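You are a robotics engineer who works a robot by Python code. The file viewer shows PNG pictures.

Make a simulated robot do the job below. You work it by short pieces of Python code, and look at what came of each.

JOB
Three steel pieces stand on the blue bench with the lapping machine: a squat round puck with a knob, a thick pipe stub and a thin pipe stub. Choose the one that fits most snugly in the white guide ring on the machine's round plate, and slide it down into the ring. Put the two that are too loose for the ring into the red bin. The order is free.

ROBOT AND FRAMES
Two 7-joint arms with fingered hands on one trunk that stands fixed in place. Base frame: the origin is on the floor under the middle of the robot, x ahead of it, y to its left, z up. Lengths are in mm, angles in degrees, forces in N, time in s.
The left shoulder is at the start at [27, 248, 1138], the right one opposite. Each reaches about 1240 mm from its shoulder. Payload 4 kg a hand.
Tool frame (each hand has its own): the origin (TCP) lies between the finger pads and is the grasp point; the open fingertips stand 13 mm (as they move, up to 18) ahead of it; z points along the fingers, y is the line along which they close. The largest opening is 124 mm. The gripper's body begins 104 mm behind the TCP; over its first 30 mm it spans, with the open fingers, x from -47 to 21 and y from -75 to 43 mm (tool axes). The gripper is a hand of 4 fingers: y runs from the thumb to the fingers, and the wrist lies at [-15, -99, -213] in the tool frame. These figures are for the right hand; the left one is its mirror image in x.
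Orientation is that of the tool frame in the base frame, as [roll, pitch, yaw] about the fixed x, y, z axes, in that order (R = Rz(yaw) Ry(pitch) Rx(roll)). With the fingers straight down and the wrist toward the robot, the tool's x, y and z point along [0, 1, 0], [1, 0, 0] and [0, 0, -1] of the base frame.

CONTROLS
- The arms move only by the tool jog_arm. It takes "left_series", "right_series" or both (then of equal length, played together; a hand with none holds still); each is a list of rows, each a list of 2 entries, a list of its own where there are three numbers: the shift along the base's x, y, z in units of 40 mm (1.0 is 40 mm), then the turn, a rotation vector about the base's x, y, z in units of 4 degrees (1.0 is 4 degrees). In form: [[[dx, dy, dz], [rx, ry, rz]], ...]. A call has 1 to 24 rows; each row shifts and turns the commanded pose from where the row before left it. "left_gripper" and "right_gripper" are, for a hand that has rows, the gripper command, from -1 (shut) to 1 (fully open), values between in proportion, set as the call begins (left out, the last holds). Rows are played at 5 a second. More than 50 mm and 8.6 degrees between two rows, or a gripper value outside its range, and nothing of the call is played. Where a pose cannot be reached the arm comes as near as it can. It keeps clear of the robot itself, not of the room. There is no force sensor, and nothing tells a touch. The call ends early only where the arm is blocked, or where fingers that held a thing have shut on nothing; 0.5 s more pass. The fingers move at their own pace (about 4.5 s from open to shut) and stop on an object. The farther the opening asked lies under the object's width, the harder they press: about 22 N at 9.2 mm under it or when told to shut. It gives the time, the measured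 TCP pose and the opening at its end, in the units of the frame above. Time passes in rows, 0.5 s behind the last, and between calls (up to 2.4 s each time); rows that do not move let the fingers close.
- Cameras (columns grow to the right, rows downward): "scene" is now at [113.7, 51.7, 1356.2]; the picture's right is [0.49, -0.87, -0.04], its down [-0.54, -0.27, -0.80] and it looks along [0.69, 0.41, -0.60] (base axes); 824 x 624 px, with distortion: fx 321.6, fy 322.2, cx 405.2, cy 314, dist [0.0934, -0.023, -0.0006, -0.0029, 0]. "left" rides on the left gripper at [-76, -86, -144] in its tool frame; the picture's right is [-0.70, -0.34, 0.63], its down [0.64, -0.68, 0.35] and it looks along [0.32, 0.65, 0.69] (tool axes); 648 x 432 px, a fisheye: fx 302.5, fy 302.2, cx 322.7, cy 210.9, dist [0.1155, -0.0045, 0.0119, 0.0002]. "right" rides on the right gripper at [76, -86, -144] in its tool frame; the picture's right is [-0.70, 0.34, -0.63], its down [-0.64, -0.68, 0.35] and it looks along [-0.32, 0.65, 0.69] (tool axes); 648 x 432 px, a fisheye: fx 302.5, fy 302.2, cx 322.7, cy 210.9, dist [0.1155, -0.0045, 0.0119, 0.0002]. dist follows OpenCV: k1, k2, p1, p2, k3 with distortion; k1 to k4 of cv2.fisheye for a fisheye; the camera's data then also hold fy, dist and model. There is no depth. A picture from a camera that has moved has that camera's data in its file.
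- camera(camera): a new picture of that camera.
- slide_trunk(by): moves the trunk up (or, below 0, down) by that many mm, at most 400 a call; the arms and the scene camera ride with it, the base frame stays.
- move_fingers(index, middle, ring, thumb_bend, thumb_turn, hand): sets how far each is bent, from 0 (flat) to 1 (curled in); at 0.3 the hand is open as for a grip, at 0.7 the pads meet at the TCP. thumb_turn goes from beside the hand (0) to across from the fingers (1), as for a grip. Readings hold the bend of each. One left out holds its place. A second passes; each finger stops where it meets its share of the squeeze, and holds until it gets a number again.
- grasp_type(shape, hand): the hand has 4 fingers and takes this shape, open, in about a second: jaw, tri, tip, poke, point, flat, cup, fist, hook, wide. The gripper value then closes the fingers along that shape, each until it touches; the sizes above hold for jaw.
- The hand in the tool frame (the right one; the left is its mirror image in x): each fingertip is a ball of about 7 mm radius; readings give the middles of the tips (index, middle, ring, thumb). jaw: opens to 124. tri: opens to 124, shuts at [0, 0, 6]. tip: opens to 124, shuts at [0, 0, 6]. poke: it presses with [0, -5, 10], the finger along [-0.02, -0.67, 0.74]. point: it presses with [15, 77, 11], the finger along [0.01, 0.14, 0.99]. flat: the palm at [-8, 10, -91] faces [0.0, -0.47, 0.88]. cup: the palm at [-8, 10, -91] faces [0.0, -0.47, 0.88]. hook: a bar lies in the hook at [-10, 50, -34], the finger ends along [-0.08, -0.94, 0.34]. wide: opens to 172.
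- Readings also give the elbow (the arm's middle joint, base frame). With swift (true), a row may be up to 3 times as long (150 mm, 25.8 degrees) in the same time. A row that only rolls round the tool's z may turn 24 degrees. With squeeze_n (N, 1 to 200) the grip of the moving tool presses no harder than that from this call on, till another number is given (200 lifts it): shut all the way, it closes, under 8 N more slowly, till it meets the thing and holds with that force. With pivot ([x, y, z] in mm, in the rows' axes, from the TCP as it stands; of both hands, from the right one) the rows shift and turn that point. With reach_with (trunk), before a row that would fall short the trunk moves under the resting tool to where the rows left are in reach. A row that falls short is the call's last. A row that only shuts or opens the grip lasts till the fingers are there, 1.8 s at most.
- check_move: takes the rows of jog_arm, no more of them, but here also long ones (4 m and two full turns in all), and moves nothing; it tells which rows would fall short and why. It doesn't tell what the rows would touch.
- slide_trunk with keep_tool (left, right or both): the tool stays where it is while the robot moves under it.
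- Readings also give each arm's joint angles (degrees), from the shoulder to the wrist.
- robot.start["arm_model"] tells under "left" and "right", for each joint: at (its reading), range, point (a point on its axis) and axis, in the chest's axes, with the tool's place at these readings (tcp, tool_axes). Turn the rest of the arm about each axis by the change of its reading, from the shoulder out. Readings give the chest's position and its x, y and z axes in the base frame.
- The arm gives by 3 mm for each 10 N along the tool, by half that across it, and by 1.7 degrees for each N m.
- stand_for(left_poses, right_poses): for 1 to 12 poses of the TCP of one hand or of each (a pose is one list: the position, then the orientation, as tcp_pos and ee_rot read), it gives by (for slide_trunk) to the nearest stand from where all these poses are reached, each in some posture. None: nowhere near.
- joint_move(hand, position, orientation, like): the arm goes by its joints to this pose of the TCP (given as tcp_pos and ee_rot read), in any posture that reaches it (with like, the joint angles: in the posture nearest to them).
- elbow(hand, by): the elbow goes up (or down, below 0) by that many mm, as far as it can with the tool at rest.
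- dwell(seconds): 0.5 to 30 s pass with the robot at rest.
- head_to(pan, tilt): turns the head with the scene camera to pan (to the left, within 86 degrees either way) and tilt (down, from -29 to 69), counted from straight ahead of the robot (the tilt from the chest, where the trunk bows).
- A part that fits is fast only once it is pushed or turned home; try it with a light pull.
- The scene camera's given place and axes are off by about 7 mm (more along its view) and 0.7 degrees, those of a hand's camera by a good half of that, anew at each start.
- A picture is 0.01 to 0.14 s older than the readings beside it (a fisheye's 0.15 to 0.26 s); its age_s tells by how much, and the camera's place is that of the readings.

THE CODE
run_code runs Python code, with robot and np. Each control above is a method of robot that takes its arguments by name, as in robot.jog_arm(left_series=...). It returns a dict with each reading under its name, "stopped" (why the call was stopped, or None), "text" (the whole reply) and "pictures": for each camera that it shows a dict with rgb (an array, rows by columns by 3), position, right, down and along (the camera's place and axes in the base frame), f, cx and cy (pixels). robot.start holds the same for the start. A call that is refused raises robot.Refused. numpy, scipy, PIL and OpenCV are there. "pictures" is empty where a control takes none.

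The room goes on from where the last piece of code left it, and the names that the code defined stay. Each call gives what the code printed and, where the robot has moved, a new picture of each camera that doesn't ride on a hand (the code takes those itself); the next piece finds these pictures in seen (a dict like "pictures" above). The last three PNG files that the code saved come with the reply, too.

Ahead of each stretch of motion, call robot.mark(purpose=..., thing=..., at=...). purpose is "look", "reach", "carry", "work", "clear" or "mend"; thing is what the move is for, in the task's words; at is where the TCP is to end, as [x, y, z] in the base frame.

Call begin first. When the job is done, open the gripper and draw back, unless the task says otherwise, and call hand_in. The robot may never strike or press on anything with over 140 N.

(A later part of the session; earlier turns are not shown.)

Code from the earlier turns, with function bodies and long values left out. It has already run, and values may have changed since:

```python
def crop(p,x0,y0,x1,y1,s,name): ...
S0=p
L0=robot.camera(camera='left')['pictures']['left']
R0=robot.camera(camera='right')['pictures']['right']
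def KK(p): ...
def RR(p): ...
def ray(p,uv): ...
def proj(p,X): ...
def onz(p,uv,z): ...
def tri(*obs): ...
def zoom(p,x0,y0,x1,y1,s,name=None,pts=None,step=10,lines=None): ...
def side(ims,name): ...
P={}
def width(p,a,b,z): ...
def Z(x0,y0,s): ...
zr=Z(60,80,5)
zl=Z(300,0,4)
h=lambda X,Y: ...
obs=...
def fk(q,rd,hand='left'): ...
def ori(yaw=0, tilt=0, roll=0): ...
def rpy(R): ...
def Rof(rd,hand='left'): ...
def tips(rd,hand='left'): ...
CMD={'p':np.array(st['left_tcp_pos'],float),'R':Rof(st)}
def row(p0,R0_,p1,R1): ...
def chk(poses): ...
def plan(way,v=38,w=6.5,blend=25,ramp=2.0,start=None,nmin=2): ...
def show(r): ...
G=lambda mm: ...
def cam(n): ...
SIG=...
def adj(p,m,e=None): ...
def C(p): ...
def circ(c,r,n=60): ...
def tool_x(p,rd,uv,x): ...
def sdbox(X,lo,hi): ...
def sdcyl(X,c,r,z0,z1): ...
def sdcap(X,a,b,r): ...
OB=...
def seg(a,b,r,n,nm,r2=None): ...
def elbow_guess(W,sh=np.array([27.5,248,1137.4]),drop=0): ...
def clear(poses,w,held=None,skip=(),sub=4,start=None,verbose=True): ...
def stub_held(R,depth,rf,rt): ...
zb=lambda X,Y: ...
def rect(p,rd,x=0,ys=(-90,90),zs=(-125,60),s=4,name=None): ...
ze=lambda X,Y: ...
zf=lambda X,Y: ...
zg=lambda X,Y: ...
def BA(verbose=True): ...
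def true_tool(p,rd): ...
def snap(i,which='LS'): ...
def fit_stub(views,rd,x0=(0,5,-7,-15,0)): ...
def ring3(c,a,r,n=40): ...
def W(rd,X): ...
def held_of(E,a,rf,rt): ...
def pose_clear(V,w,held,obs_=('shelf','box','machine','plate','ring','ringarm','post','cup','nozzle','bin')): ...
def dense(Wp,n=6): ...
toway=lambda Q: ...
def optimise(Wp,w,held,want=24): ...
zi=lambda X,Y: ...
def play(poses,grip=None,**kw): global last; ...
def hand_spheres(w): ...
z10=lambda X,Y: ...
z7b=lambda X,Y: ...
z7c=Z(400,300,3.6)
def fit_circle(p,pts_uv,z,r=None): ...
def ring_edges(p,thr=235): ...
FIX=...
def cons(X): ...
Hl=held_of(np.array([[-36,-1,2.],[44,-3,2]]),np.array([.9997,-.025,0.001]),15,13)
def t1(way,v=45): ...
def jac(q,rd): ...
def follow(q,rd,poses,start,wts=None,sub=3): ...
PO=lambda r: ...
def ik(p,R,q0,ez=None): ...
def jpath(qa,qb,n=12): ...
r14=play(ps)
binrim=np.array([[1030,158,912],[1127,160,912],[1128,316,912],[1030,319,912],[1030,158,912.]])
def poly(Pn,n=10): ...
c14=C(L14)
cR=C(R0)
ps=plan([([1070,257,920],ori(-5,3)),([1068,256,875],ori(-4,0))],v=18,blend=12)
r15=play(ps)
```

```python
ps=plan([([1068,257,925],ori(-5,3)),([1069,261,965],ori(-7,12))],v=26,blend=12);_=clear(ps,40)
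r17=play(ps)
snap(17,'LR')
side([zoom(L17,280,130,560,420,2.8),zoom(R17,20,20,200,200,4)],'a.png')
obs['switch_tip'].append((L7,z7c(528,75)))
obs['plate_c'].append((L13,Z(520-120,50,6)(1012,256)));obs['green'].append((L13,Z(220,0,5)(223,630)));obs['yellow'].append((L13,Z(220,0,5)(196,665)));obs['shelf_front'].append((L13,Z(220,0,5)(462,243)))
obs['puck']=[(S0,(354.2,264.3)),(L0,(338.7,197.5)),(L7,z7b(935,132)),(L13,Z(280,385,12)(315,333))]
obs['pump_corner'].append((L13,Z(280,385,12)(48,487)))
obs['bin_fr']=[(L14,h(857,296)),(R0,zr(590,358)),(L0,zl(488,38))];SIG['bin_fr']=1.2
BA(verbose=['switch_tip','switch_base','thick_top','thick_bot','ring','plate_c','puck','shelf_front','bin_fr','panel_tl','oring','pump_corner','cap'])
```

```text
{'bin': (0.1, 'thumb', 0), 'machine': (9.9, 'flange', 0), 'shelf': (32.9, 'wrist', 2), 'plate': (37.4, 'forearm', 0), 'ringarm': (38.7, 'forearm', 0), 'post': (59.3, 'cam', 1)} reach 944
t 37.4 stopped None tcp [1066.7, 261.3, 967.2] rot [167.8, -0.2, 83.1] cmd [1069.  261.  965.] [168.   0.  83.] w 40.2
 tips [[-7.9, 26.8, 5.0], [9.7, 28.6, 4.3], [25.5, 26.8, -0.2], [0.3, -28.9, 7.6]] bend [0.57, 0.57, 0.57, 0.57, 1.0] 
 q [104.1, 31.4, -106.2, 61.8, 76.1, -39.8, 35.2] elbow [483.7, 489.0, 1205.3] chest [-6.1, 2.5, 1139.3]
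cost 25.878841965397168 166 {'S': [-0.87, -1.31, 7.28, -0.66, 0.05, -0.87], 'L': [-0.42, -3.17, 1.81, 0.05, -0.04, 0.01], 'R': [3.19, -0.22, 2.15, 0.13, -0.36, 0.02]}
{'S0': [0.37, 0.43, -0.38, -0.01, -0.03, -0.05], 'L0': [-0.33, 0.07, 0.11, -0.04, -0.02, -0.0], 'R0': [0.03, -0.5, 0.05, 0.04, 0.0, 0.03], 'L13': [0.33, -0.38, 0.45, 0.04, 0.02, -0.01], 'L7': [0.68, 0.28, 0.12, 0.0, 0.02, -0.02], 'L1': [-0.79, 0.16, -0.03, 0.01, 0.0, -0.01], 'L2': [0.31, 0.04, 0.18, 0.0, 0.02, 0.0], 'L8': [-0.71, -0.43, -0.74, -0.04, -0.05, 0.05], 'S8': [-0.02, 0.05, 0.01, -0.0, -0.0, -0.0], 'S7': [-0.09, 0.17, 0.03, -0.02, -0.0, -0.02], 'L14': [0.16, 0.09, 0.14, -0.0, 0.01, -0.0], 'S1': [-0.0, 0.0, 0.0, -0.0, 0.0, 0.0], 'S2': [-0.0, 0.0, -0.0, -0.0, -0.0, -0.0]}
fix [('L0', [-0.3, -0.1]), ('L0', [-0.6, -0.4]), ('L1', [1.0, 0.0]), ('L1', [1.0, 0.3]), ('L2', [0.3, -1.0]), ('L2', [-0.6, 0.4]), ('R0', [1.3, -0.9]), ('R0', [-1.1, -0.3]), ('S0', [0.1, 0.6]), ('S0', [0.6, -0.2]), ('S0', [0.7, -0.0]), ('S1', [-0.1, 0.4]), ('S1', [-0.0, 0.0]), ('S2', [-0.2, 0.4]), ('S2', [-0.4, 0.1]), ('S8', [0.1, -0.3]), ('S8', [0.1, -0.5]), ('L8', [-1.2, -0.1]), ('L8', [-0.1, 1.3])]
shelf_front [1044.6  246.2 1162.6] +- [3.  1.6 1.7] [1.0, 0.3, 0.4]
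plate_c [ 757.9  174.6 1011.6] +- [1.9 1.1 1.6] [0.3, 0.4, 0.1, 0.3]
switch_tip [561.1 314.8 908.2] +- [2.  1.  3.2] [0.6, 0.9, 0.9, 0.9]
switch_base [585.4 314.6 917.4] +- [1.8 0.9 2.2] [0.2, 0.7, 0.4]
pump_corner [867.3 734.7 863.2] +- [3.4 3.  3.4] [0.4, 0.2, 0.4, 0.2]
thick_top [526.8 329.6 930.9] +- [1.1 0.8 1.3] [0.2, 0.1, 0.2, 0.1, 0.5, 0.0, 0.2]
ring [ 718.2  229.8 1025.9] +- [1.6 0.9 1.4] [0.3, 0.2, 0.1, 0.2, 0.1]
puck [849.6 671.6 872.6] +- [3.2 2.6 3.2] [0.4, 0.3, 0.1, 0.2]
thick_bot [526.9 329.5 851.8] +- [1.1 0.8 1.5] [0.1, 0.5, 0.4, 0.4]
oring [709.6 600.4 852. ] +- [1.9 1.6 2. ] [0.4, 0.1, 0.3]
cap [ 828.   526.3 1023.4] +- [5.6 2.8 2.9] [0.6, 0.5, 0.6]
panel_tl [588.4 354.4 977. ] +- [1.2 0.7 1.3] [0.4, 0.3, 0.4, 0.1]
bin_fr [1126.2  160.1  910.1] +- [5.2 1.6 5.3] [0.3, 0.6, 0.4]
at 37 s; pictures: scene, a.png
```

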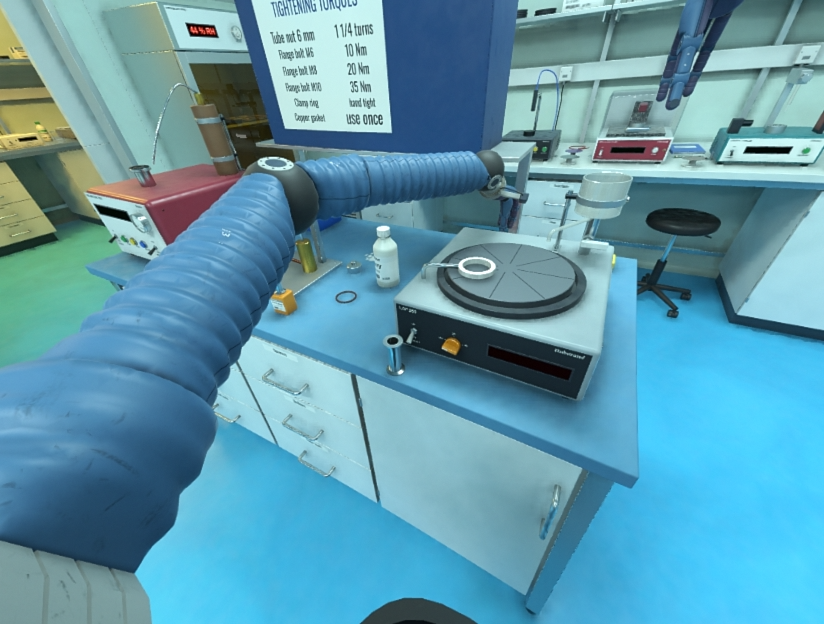

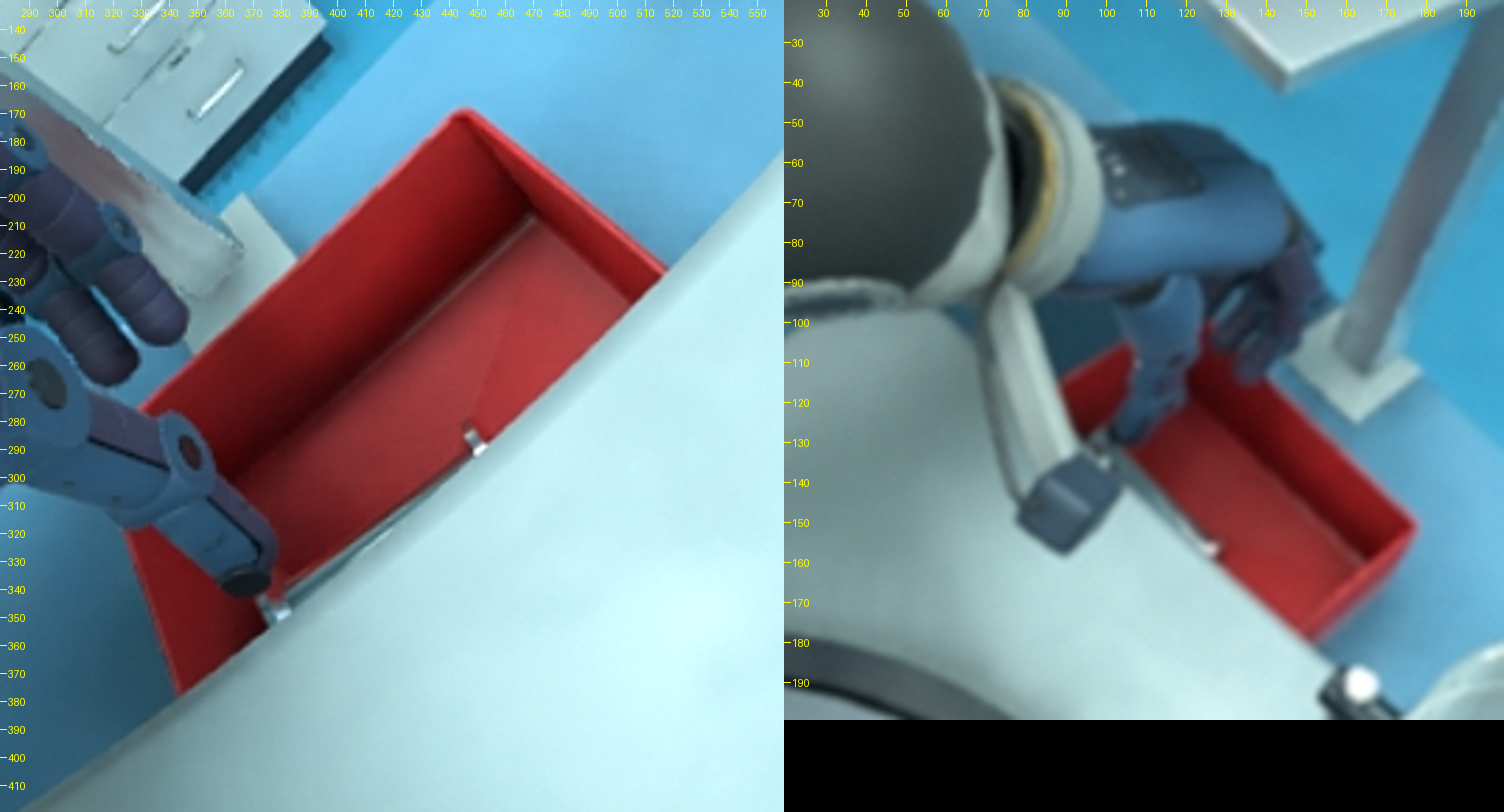

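```python
rd=r17;CMD['p']=np.array([1067.8,261.2,966.])
print('thin ends',onz(C(L17),[(449.5,291),(378,349)],882))
OB['switch']=lambda X:sdcap(X,P['switch_tip']+[2,0,0],P['switch_base'],5.5)
OB['thick']=lambda X:sdcyl(X,P['thick_top'],20,850,931)
TK=P['thick_top'].copy()
def thick_pose(yaw,tilt,z,back=5):
    d=np.array([np.cos(np.radians(yaw)),np.sin(np.radians(yaw)),0]);return np.r_[TK[:2],z]-back*d,ori(yaw,tilt)
for yaw in (-100,-110,-120):
    gp=thick_pose(yaw,15,904);up=thick_pose(yaw,15,965)
    print(yaw);_=clear([gp],70,start=up)
    for w_ in (46,32): _=clear([gp],w_,start=gp,skip=('thick',))
YK=-112
way=[([1066,264,990],ori(-7,20)),([1046,268,1028],ori(-5,32,-1)),([985,277,1057],ori(-10,28)),([880,295,1070],ori(-34,24)),([760,315,1072],ori(-62,20)),([640,330,1068],ori(-88,17)),([535,334,1040],ori(YK,15)),thick_pose(YK,15,965)]
ps=plan(way,v=37,w=8.2,blend=20);print(len(ps));_=clear(ps,70);_=clear(ps[:6],50)
o=follow(rd['left_joint angles'],rd,ps+[thick_pose(YK,15,904)],PO(rd));[print(q,e) for q,e in o[::4]+o[-1:]]
print(chk(ps)['text'])
```

```text
thin ends [[1062.1  224.5  882. ]
 [1064.   298.1  882. ]]
-100
{'thick': (10.7, 'fing', 0), 'machine': (13.0, 'palm', 0), 'switch': (18.6, 'fing', 0)} reach 591
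{'switch': (8.4, 'fing', 0), 'machine': (13.0, 'palm', 0)} reach 591
{'switch': (3.6, 'fing', 0), 'machine': (13.0, 'palm', 0)} reach 591
-110
{'thick': (10.7, 'fing', 0), 'machine': (13.0, 'palm', 0), 'switch': (25.0, 'fing', 0)} reach 611
{'machine': (13.0, 'palm', 0), 'switch': (14.3, 'fing', 0)} reach 611
{'switch': (8.7, 'fing', 0), 'machine': (13.0, 'palm', 0)} reach 611
-120
{'thick': (10.7, 'fing', 0), 'machine': (11.1, 'palm', 0), 'switch': (31.2, 'fing', 0)} reach 628
{'machine': (11.1, 'palm', 0), 'switch': (20.1, 'fing', 0)} reach 628
{'machine': (11.1, 'palm', 0), 'switch': (14.0, 'fing', 0)} reach 628
21
{'machine': (-0.3, 'thumb', 3), 'shelf': (19.4, 'fing', 4), 'thick': (21.9, 'thumb', 20), 'bin': (33.1, 'thumb', 0), 'plate': (34.0, 'thumb', 9), 'ringarm': (36.2, 'thumb', 14), 'ring': (46.5, 'fing', 13), 'box': (49.3, 'palm', 3), 'switch': (57.8, 'thumb', 20)} reach 902
{'machine': (9.0, 'thumb', 3), 'shelf': (23.2, 'palm', 3), 'bin': (35.7, 'thumb', 0), 'box': (49.3, 'palm', 3)} reach 902
[ 104.3   32.1 -106.2   62.9   74.5  -38.4   36.8] [ 483.7  492.8 1205.4]
[ 109.3   45.4 -105.5   85.9   49.4  -34.5   58.8] [ 409.2  591.8 1228.3]
[ 113.4   58.7 -104.8   95.8  106.7  -30.4   -8.2] [ 316.2  672.7 1226.4]
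[106.1  67.3 -92.3 100.8 134.4 -54.6 -48.4] [ 259.2  712.1 1184.2]
[103.8  72.6 -89.8 109.1 144.3 -76.4 -69.4] [ 216.9  731.8 1169.8]
[ 98.5  74.9 -92.8 113.9 142.1 -77.  -79.1] [ 199.4  739.1 1149. ]
[ 94.5  74.7 -95.3 113.6 139.7 -73.5 -83.5] [ 201.1  738.6 1135.6]
every row is in reach
left fingertips at the last pose, as now bent (base frame): [[511.0, 312.0, 968.0], [526.0, 305.0, 969.0], [542.0, 301.0, 973.0], [539.0, 359.0, 952.0]]
at 37 s; pictures: scene
```

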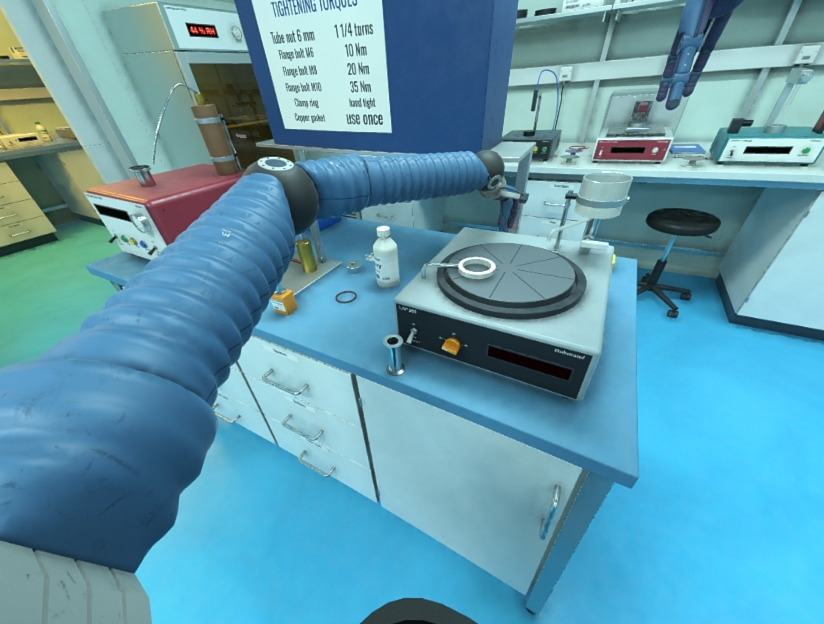

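```python
Qx=optimise([[*CMD['p'],-7,12,0],[1066,258,998,-7,18,0],[1046,256,1034,-7,26,0],[985,265,1064,-12,26,0],[880,290,1075,-34,23,0]],68,None,want=19)
way=toway(Qx[1:])+[([760,313,1076],ori(-62,20)),([640,330,1070],ori(-88,17)),([535,334,1042],ori(YK,15)),thick_pose(YK,15,962)]
ps=plan(way,v=34,w=8.0,blend=16);print(len(ps));_=clear(ps,70)
print(chk(ps)['text'])
```

```text
[[1067.8  261.2  966.    -7.    12.     0. ]
 [1093.4  259.4  995.7   -6.7   27.1   -0.5]
 [1052.2  261.4 1040.1   -5.6   38.5   -3.3]
 [ 978.8  271.2 1054.   -15.9   29.1   -1.3]
 [ 880.   290.  1075.   -34.    23.     0. ]]
[17.7 48.2 12.  38.  95.4 73.8 66.6 87.2 88.5 44.2]
24
{'machine': (11.9, 'thumb', 0), 'shelf': (17.5, 'fing', 5), 'thick': (20.4, 'thumb', 23), 'bin': (32.6, 'thumb', 0), 'plate': (36.5, 'thumb', 10), 'ringarm': (37.4, 'thumb', 16), 'box': (48.4, 'palm', 4), 'ring': (49.3, 'fing', 15), 'switch': (56.2, 'thumb', 23)} reach 903
every row is in reach
left fingertips at the last pose, as now bent (base frame): [[511.0, 312.0, 966.0], [527.0, 305.0, 966.0], [542.0, 301.0, 970.0], [539.0, 359.0, 949.0]]
at 37 s; pictures: scene
```

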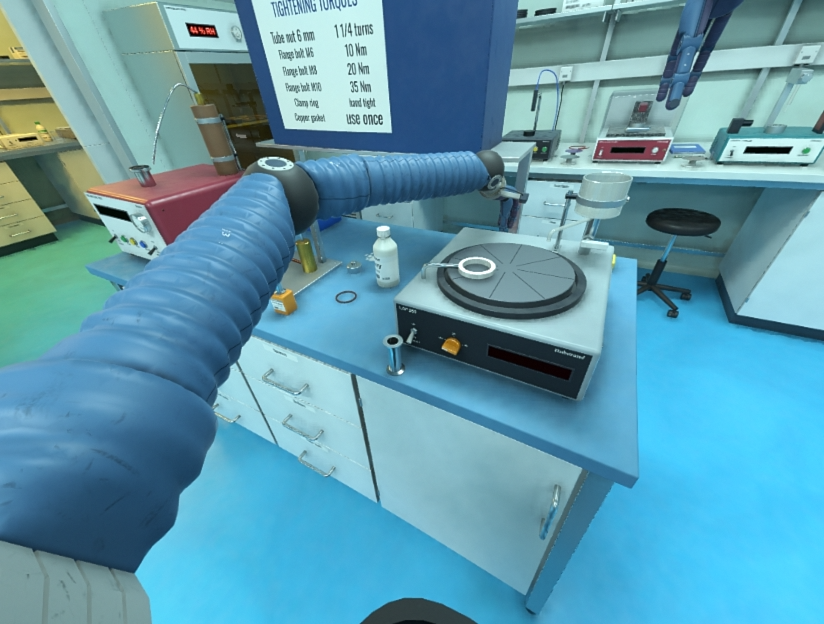

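```python
way=[([1069,262,995],ori(-7,19)),([1050,264,1034],ori(-6,31,-1)),([985,273,1058],ori(-12,28)),([880,292,1073],ori(-34,23)),([760,313,1075],ori(-62,20)),([640,330,1068],ori(-88,17)),([545,334,1045],ori(YK+3,15)),thick_pose(YK,15,1000)]
ps=plan(way,v=35,w=8.0,blend=16);print(len(ps));b=clear(ps,41)
assert min(v[0] for v in b.values())>15 and 'every row' in chk(ps)['text']
robot.mark(purpose='reach',thing='thick pipe stub',at=[529,334,904])
r18=play(ps)
snap(18)
zoom(L18,0,0,648,432,2,'a.png',step=50,lines=[proj(C(L18),circ(P[k],20)) for k in ('thick_top','thick_bot')],pts=proj(C(L18),[P[k] for k in ('switch_tip','switch_base','panel_tl','panel_bl','disp_bl')]))
zoom(S18,280,180,480,400,4.5,'b.png',step=20,pts=proj(C(S18),tips(r18)))
```

```text
21
{'shelf': (15.9, 'palm', 3), 'machine': (20.0, 'thumb', 3), 'ringarm': (28.9, 'thumb', 15), 'bin': (38.0, 'thumb', 0), 'plate': (38.7, 'thumb', 10), 'box': (46.9, 'palm', 3), 'thick': (47.8, 'thumb', 20), 'ring': (47.9, 'fing', 13)} reach 902
t 42.1 stopped None tcp [526.1, 335.8, 1001.2] rot [164.8, 0.0, -22.1] cmd [ 528.7  334.2 1000. ] [165.   0. -22.] w 40.1
 tips [[-7.9, 26.8, 5.0], [9.3, 26.9, 4.0], [25.4, 28.5, 0.4], [0.3, -28.9, 7.6]] bend [0.57, 0.57, 0.57, 0.57, 1.0] 
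 q [100.1, 74.9, -90.8, 113.9, 143.1, -78.9, -76.5] elbow [196.9, 738.1, 1154.8] chest [-7.1, 3.0, 1140.6]
at 42 s; pictures: scene, a.png, b.png
```

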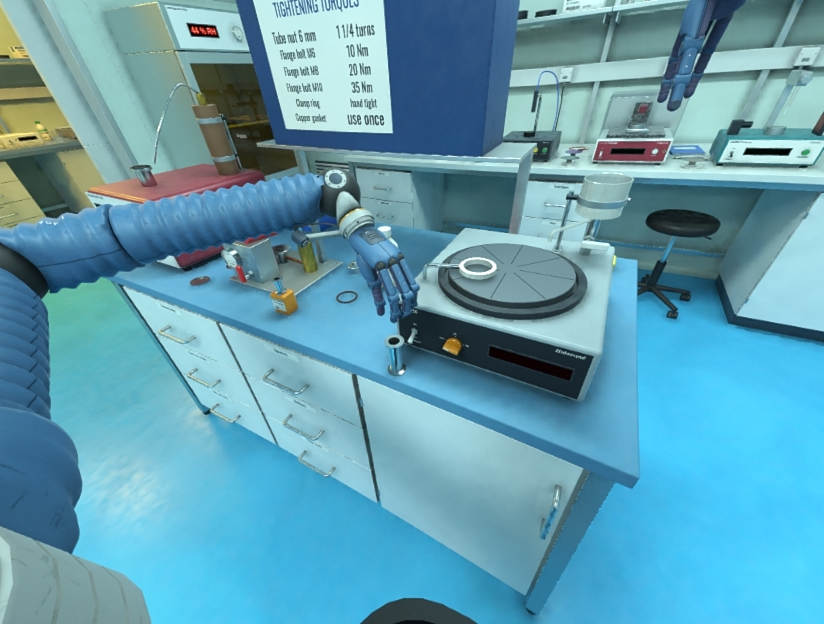

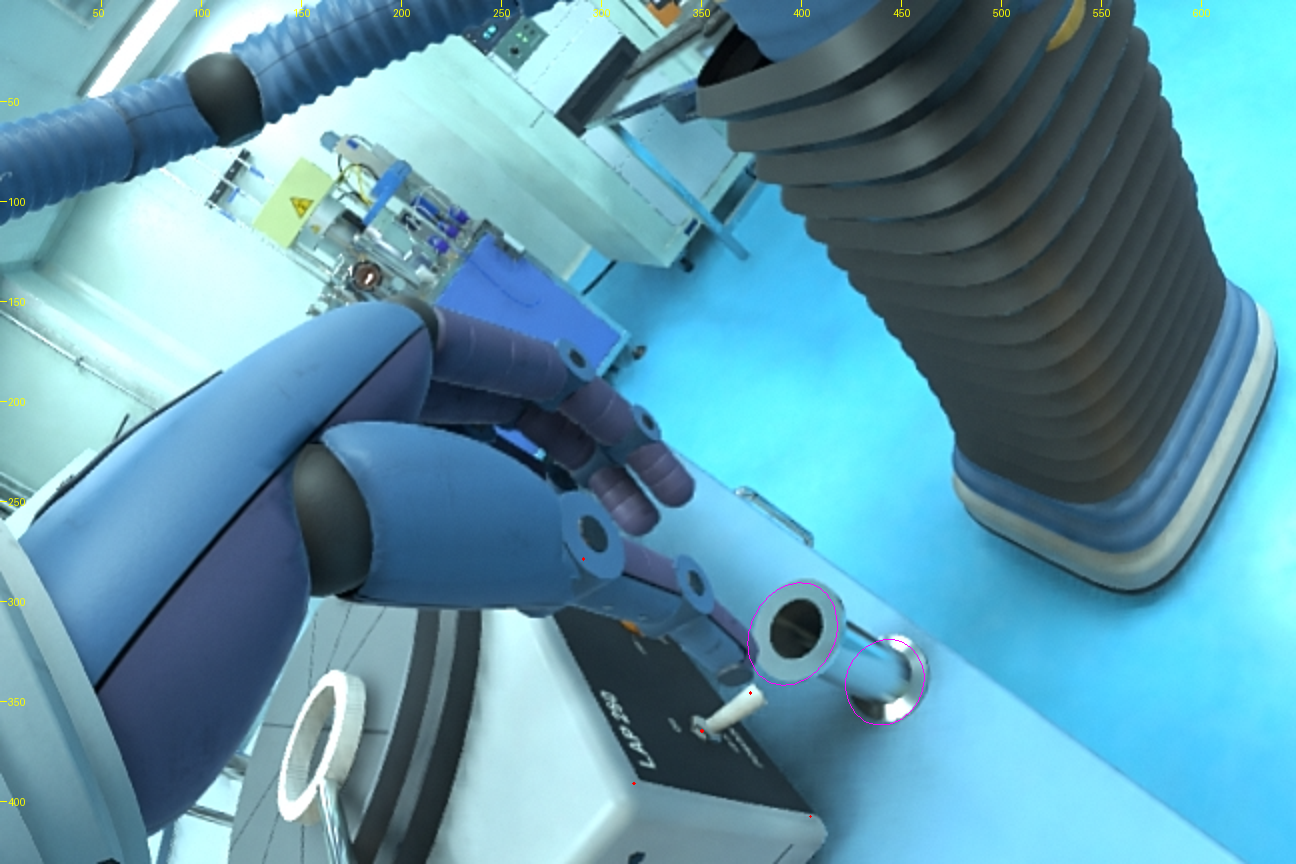

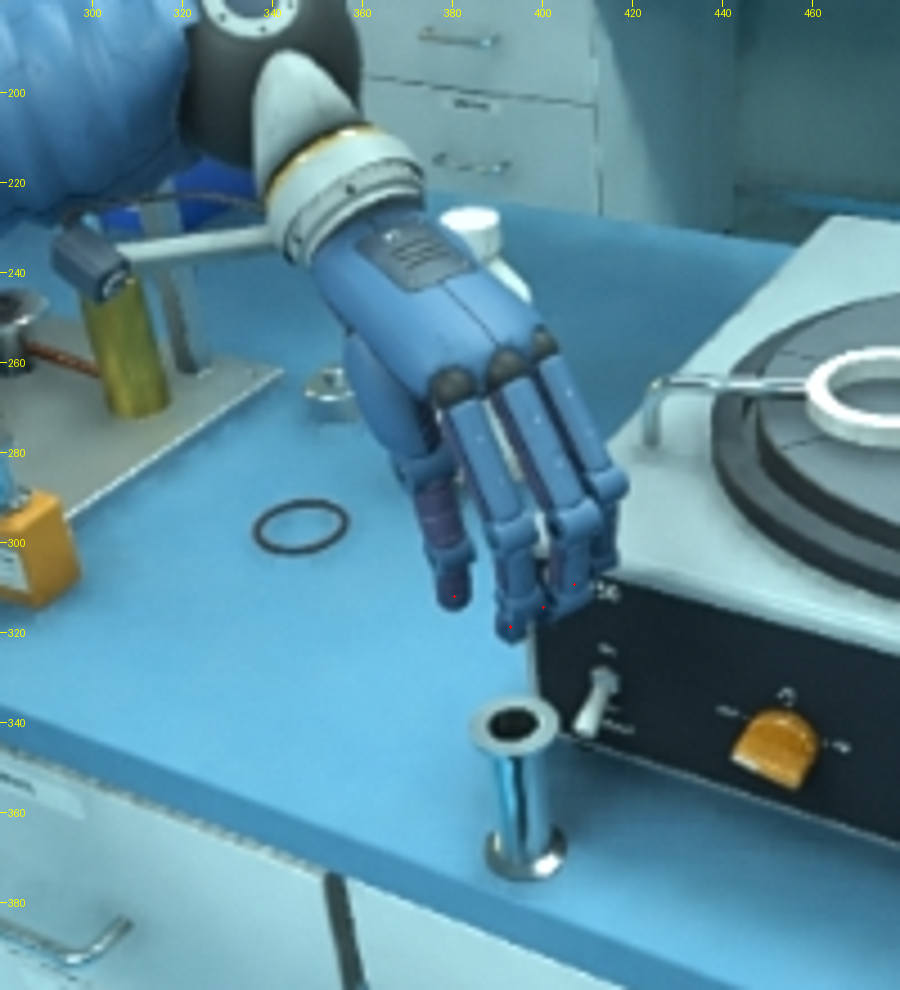

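```python
zoom(L18,300,275,480,432,7,'a.png')
i_,o_=ring_edges(L18,215);print(len(i_))
```

```text
71
at 42 s; pictures: a.png
```

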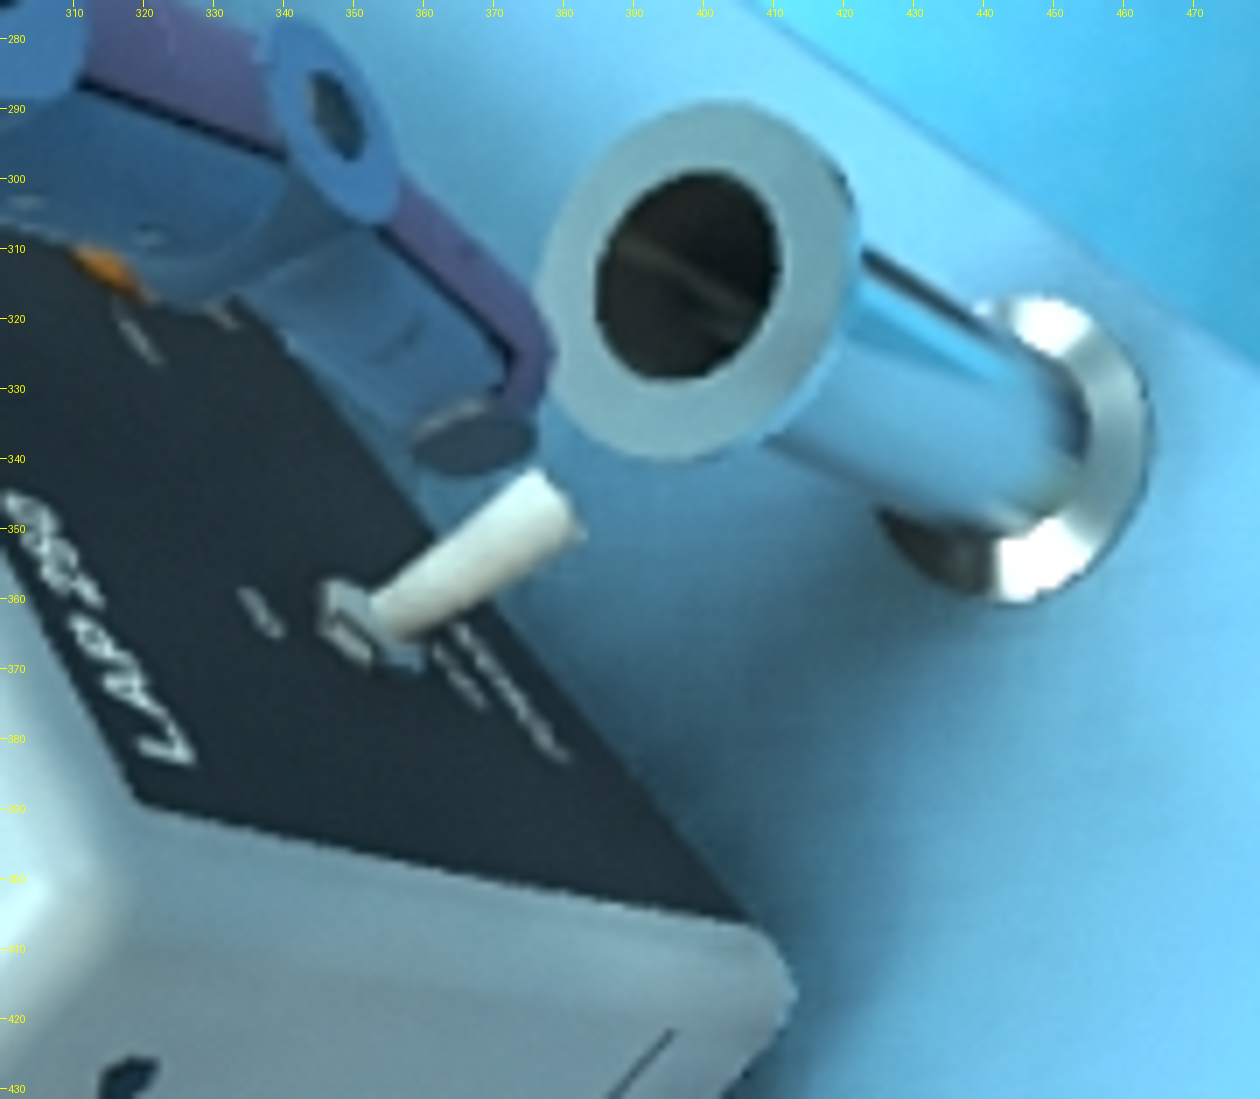

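```python
z18=Z(300,275,7)
obs['thick_top'].append((L18,z18(688,275)));obs['thick_bot'].append((L18,z18(1014,449)));obs['switch_tip'].append((L18,z18(560,502)));obs['panel_tl'].append((L18,z18(138,802)));obs['panel_bl'].append((L18,z18(755,926)))
a=fit_circle(L18,i_,P['ring'][2]);b=fit_circle(L18,o_,P['ring'][2]);print(a,b)
obs['ring'].append((L18,tuple(proj(C(L18),(a[0]+b[0])/2))))
FIX+=[(S18,tips(r18)[3],Z(280,180,4.5)(454,594),.7),(S18,tips(r18)[0],Z(280,180,4.5)(511,627),.7)]
BA(verbose=['switch_tip','switch_base','thick_top','thick_bot','ring','plate_c','puck','panel_tl','oring'])
tp,tR=true_tool(L18,r18);print(tp,r18['left_tcp_pos'],L18['position']-Rof(r18)@[-75.6,-86.3,-143.9])
TK=P['thick_top'].copy();gp=thick_pose(YK,15,904);print(gp[0])
_=clear([gp],70,start=thick_pose(YK,15,960));_=clear([gp],32,start=gp,skip=('thick',))
```

```text
(array([ 716.3,  229.5, 1025.9]), np.float64(29.54782094259537), np.float64(0.47952947493583714)) (array([ 715.1,  230.6, 1025.9]), np.float64(38.75285777174304), np.float64(1.2033747357131783))
cost 30.283429872402042 182 {'S': [-1.37, -0.67, 7.3, -0.7, 0.02, -0.88], 'L': [-0.48, -2.7, 1.51, 0.01, -0.02, -0.03], 'R': [3.18, -0.22, 2.02, 0.13, -0.35, 0.03]}
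{'S0': [0.21, 0.54, -0.34, -0.02, -0.03, -0.06], 'L0': [-0.41, 0.14, 0.12, -0.04, -0.03, -0.0], 'R0': [0.0, -0.47, 0.03, 0.04, 0.0, 0.03], 'L13': [0.16, -0.55, 0.54, 0.04, 0.01, -0.0], 'L7': [0.57, 0.28, 0.11, 0.01, 0.02, -0.02], 'L1': [-0.92, 0.3, -0.03, 0.01, 0.0, -0.01], 'L18': [1.45, -0.52, -0.08, 0.03, 0.02, -0.04], 'L2': [0.21, 0.15, 0.17, -0.0, 0.02, -0.0], 'L8': [-1.14, -0.38, -0.75, -0.05, -0.06, 0.06], 'S8': [-0.08, 0.14, 0.02, -0.01, -0.0, -0.01], 'S7': [-0.16, 0.27, 0.03, -0.03, -0.01, -0.03], 'L14': [0.16, 0.06, 0.14, -0.0, 0.01, -0.0], 'S1': [-0.0, -0.0, -0.0, -0.0, -0.0, 0.0], 'S2': [-0.0, -0.0, 0.0, -0.0, -0.0, -0.0], 'S18': [-0.0, 0.0, -0.0, 0.0, 0.0, -0.0]}
fix [('L0', [-0.1, -0.5]), ('L0', [-0.4, -0.8]), ('L1', [1.2, -0.4]), ('L1', [1.3, -0.2]), ('L2', [0.6, -1.5]), ('L2', [-0.3, -0.1]), ('R0', [1.4, -0.9]), ('R0', [-1.0, -0.3]), ('S0', [0.2, 0.5]), ('S0', [0.5, -0.2]), ('S0', [0.6, -0.1]), ('S1', [-0.1, 0.3]), ('S1', [0.0, -0.0]), ('S2', [-0.1, 0.4]), ('S2', [-0.3, 0.0]), ('S8', [0.2, -0.4]), ('S8', [0.2, -0.6]), ('L8', [-1.0, -0.7]), ('L8', [0.2, 0.7]), ('S18', [0.2, 0.5]), ('S18', [0.0, -0.1])]
plate_c [ 757.3  174.9 1011.6] +- [1.6 1.1 1.4] [0.3, 0.4, 0.1, 0.3]
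switch_tip [561.7 315.2 905.5] +- [1.2 0.9 2. ] [0.1, 0.4, 1.8, 1.0, 1.1]
switch_base [584.9 315.  917.4] +- [1.6 0.7 2. ] [0.2, 0.7, 0.4]
thick_top [526.3 330.1 930.9] +- [0.7 0.6 1. ] [0.1, 0.1, 0.2, 0.1, 0.4, 0.1, 0.3, 0.2]
ring [ 717.4  230.2 1026.2] +- [1.2 0.8 1. ] [0.3, 0.2, 0.2, 0.1, 0.2, 0.2]
puck [849.6 672.  872.8] +- [2.9 2.5 3.1] [0.3, 0.3, 0.1, 0.2]
thick_bot [526.4 330.1 851.6] +- [0.7 0.6 1.3] [0.1, 0.5, 0.3, 0.5, 0.4]
oring [709.6 601.  851.9] +- [1.6 1.5 1.8] [0.4, 0.2, 0.3]
panel_tl [587.9 354.7 977.1] +- [0.8 0.6 1. ] [0.4, 0.4, 0.4, 0.1, 0.3]
[ 527.7  335.2 1001.2] [526.1, 335.8, 1001.2] [ 523.2  336.2 1001.7]
[528.2 334.7 904. ]
{'thick': (10.7, 'fing', 0), 'machine': (13.1, 'palm', 0), 'switch': (27.5, 'fing', 0)} reach 615
{'switch': (11.1, 'fing', 0), 'machine': (13.1, 'palm', 0)} reach 615
at 42 s; pictures: none, as the robot has not moved
```

```python
CMD['p']=np.array([526.5,335.3,1001.])
ps=plan([gp],v=11,ramp=1.5);print([round(p[0][2]) for p in ps])
r19=play(ps,grip=G(70))
snap(19)
def tool_of(p,rd): return p['position']-Rof(rd)@[-75.6,-86.3,-143.9]
print(tool_of(L19,r19))
side([zoom(S19,350,280,440,385,8,pts=proj(C(S19),tips(r19)),lines=[proj(C(S19),circ(P[k],20)) for k in ('thick_top','thick_bot')]),zoom(L19,250,170,430,400,4,pts=proj(C(L19),tips(r19)),lines=[proj(C(L19),circ(P[k],20)) for k in ('thick_top','thick_bot')])],'a.png')
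```

```text
[998, 988, 978, 968, 958, 947, 937, 927, 917, 907, 904]
t 44.6 stopped None tcp [530.4, 334.6, 905.1] rot [164.8, 0.0, -22.1] cmd [528.2 334.7 904. ] [165.   0. -22.] w 70.3
 tips [[-8.6, 41.8, 4.5], [8.9, 41.4, 5.3], [25.0, 41.6, 0.3], [0.4, -43.2, 5.0]] bend [0.48, 0.47, 0.48, 0.47, 1.0] 
 q [93.5, 74.5, -94.2, 113.4, 139.2, -73.6, -83.1] elbow [200.9, 740.5, 1130.9] chest [-6.9, 3.1, 1140.2]
[527.9 335.4 905.8]
at 45 s; pictures: scene, a.png
```

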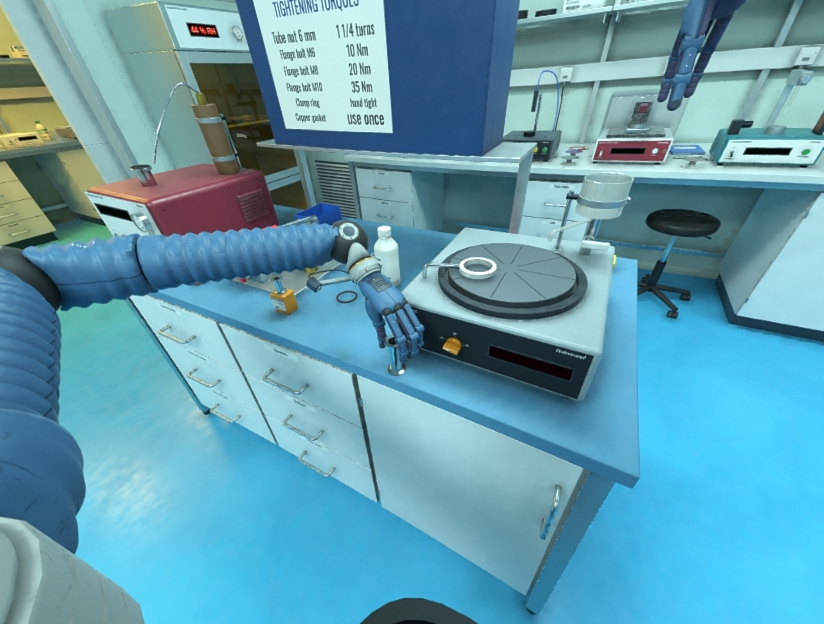

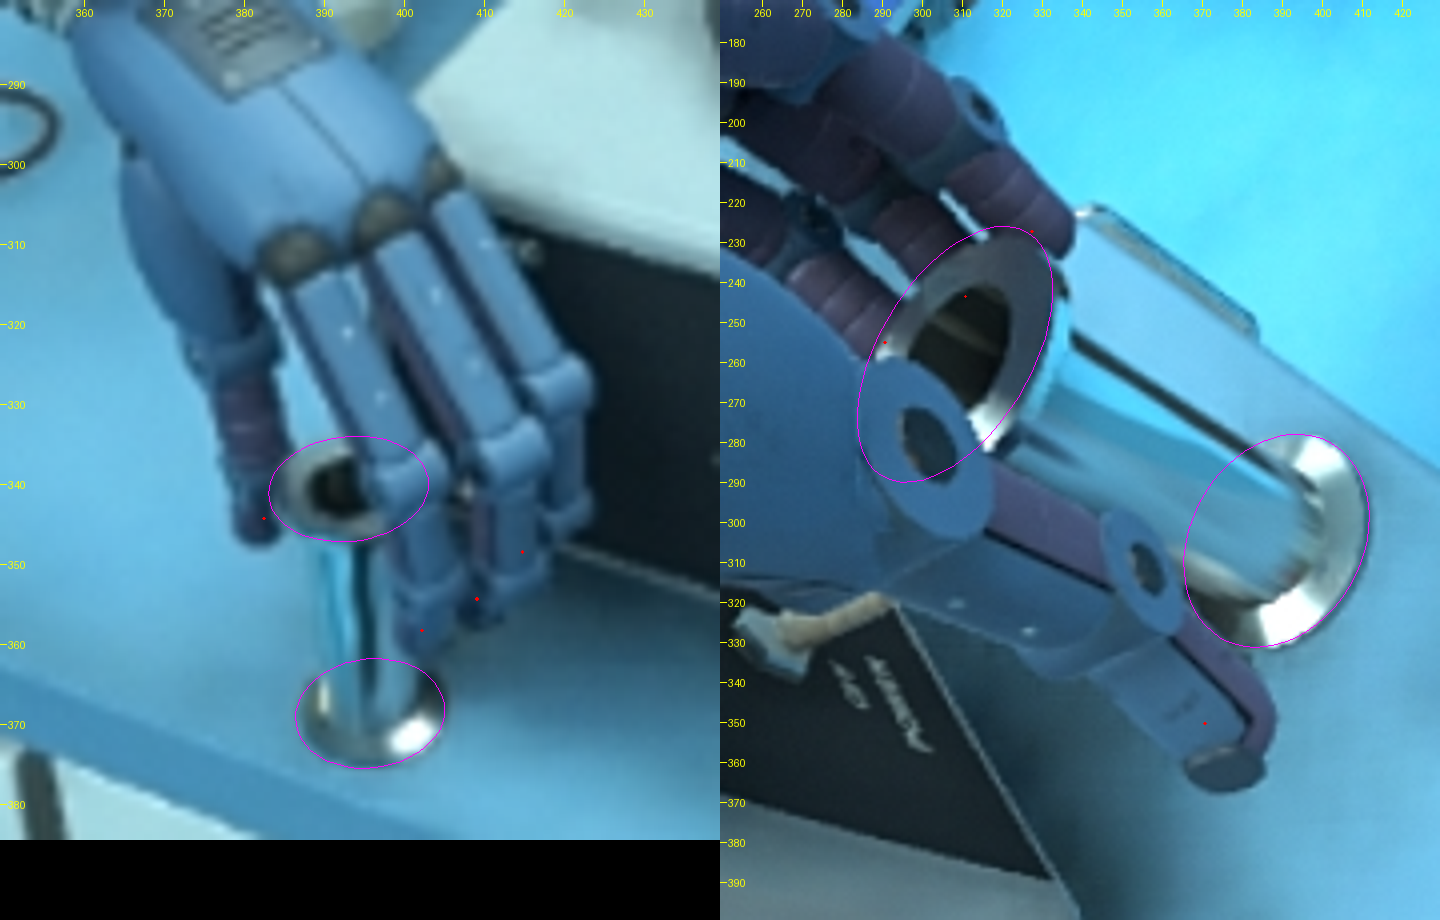

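```python
r20=play([(CMD['p'],CMD['R'])]*3,grip=-1)
snap(20)
print(tool_of(L20,r20))
side([zoom(S20,350,280,440,385,8,pts=proj(C(S20),tips(r20)),lines=[proj(C(S20),circ(P[k],20)) for k in ('thick_top','thick_bot')]),zoom(L20,250,170,430,400,4,pts=proj(C(L20),tips(r20)),lines=[proj(C(L20),circ(P[k],20)) for k in ('thick_top','thick_bot')])],'a.png')
```

```text
t 47.0 stopped None tcp [529.9, 334.7, 905.5] rot [164.7, 0.0, -22.1] cmd [528.2 334.7 904. ] [165.   0. -22.] w 37.1
 tips [[-8.6, 25.3, 5.7], [8.8, 25.2, 4.9], [25.3, 17.9, 0.9], [-0.3, -25.0, 7.4]] bend [0.58, 0.58, 0.64, 0.56, 1.0] 
 q [93.5, 74.5, -94.2, 113.3, 139.3, -73.7, -83.2] elbow [200.9, 740.5, 1130.9] chest [-7.1, 2.9, 1140.2]
[527.9 335.  906.6]
at 47 s; pictures: scene, a.png
```

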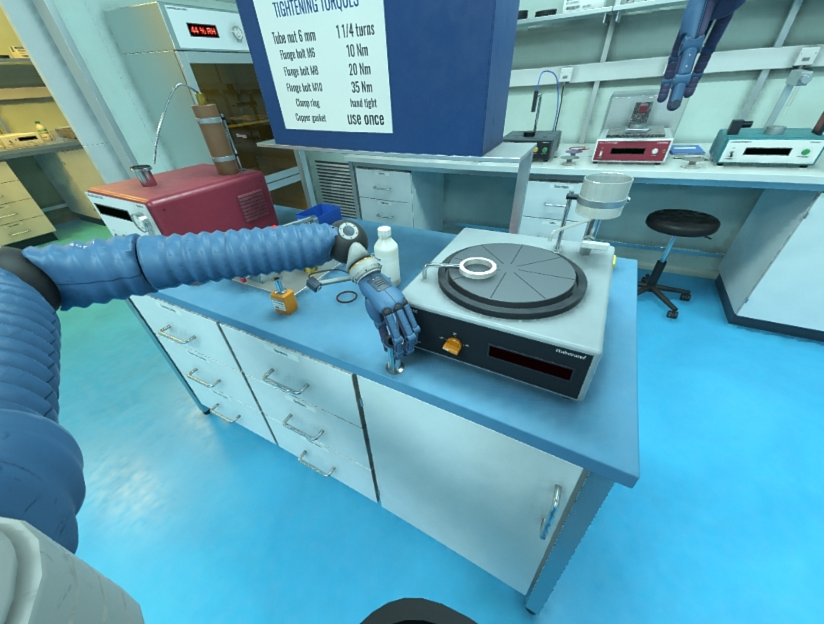

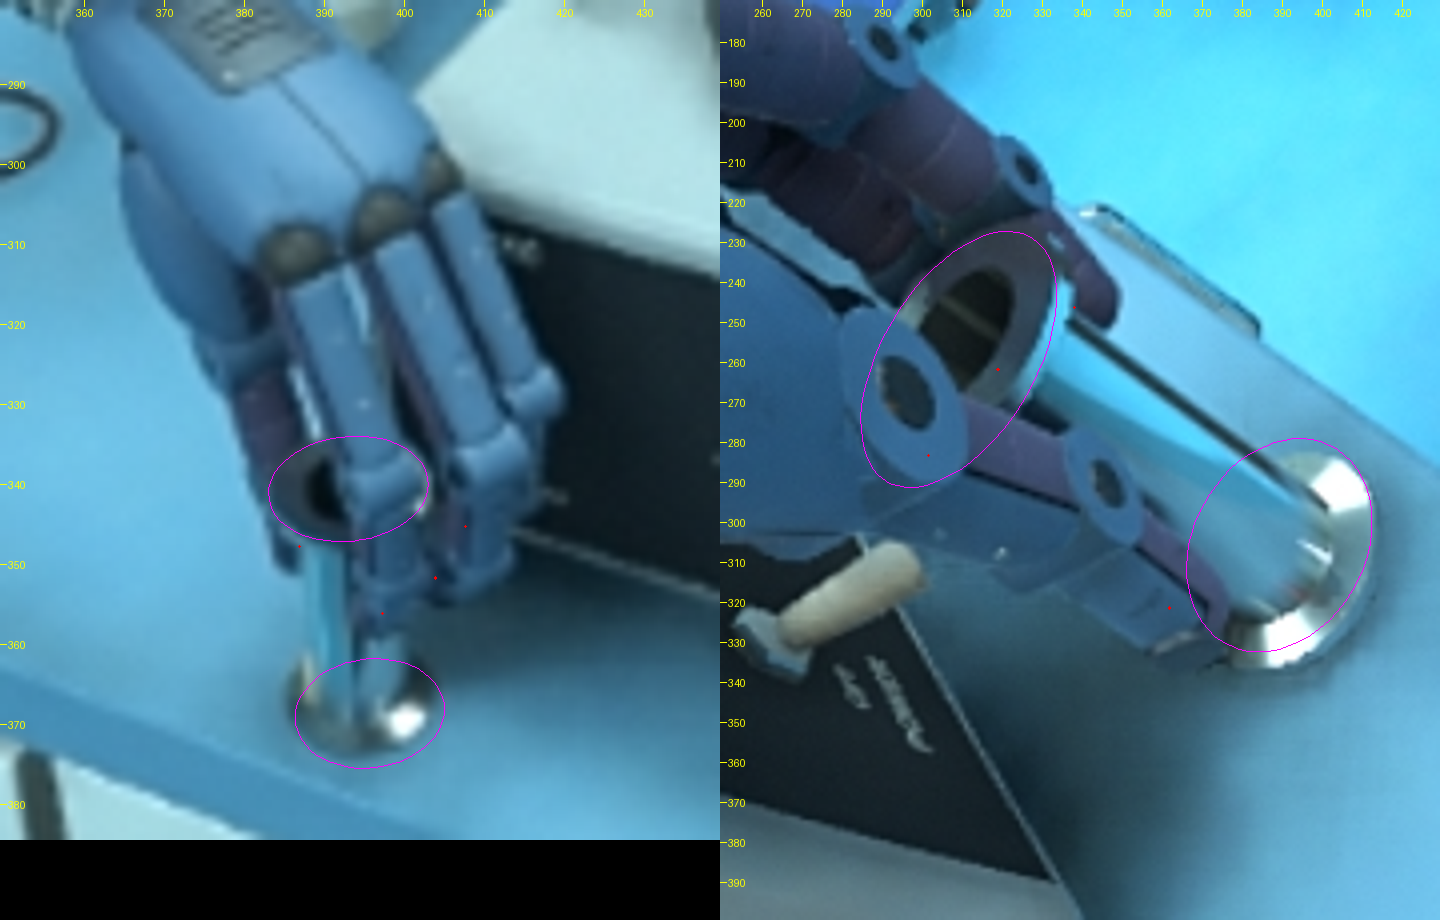

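```python
robot.mark(purpose='carry',thing='thick pipe stub',at=[1088,194,908])
ps=plan([(CMD['p']+[-4,0,30],CMD['R'])],v=7)
r21=play(ps)
snap(21)
side([zoom(L20,250,170,430,400,4),zoom(L21,250,170,430,400,4)],'a.png')
side([zoom(S20,350,280,440,385,8),zoom(S21,350,270,440,375,8)],'b.png')
```

```text
t 48.9 stopped None tcp [528.2, 335.7, 935.4] rot [164.8, 0.0, -22.0] cmd [524.2 334.7 934. ] [165.   0. -22.] w 34.9
 tips [[-8.6, 25.3, 5.7], [10.4, 24.7, 5.7], [25.3, 17.9, 0.9], [0.1, -23.9, 8.3]] bend [0.58, 0.58, 0.64, 0.58, 1.0] 
 q [97.0, 74.9, -94.6, 114.2, 140.6, -74.9, -81.1] elbow [196.2, 742.5, 1142.2] chest [-7.5, 2.8, 1138.3]
at 49 s; pictures: scene, a.png, b.png
```

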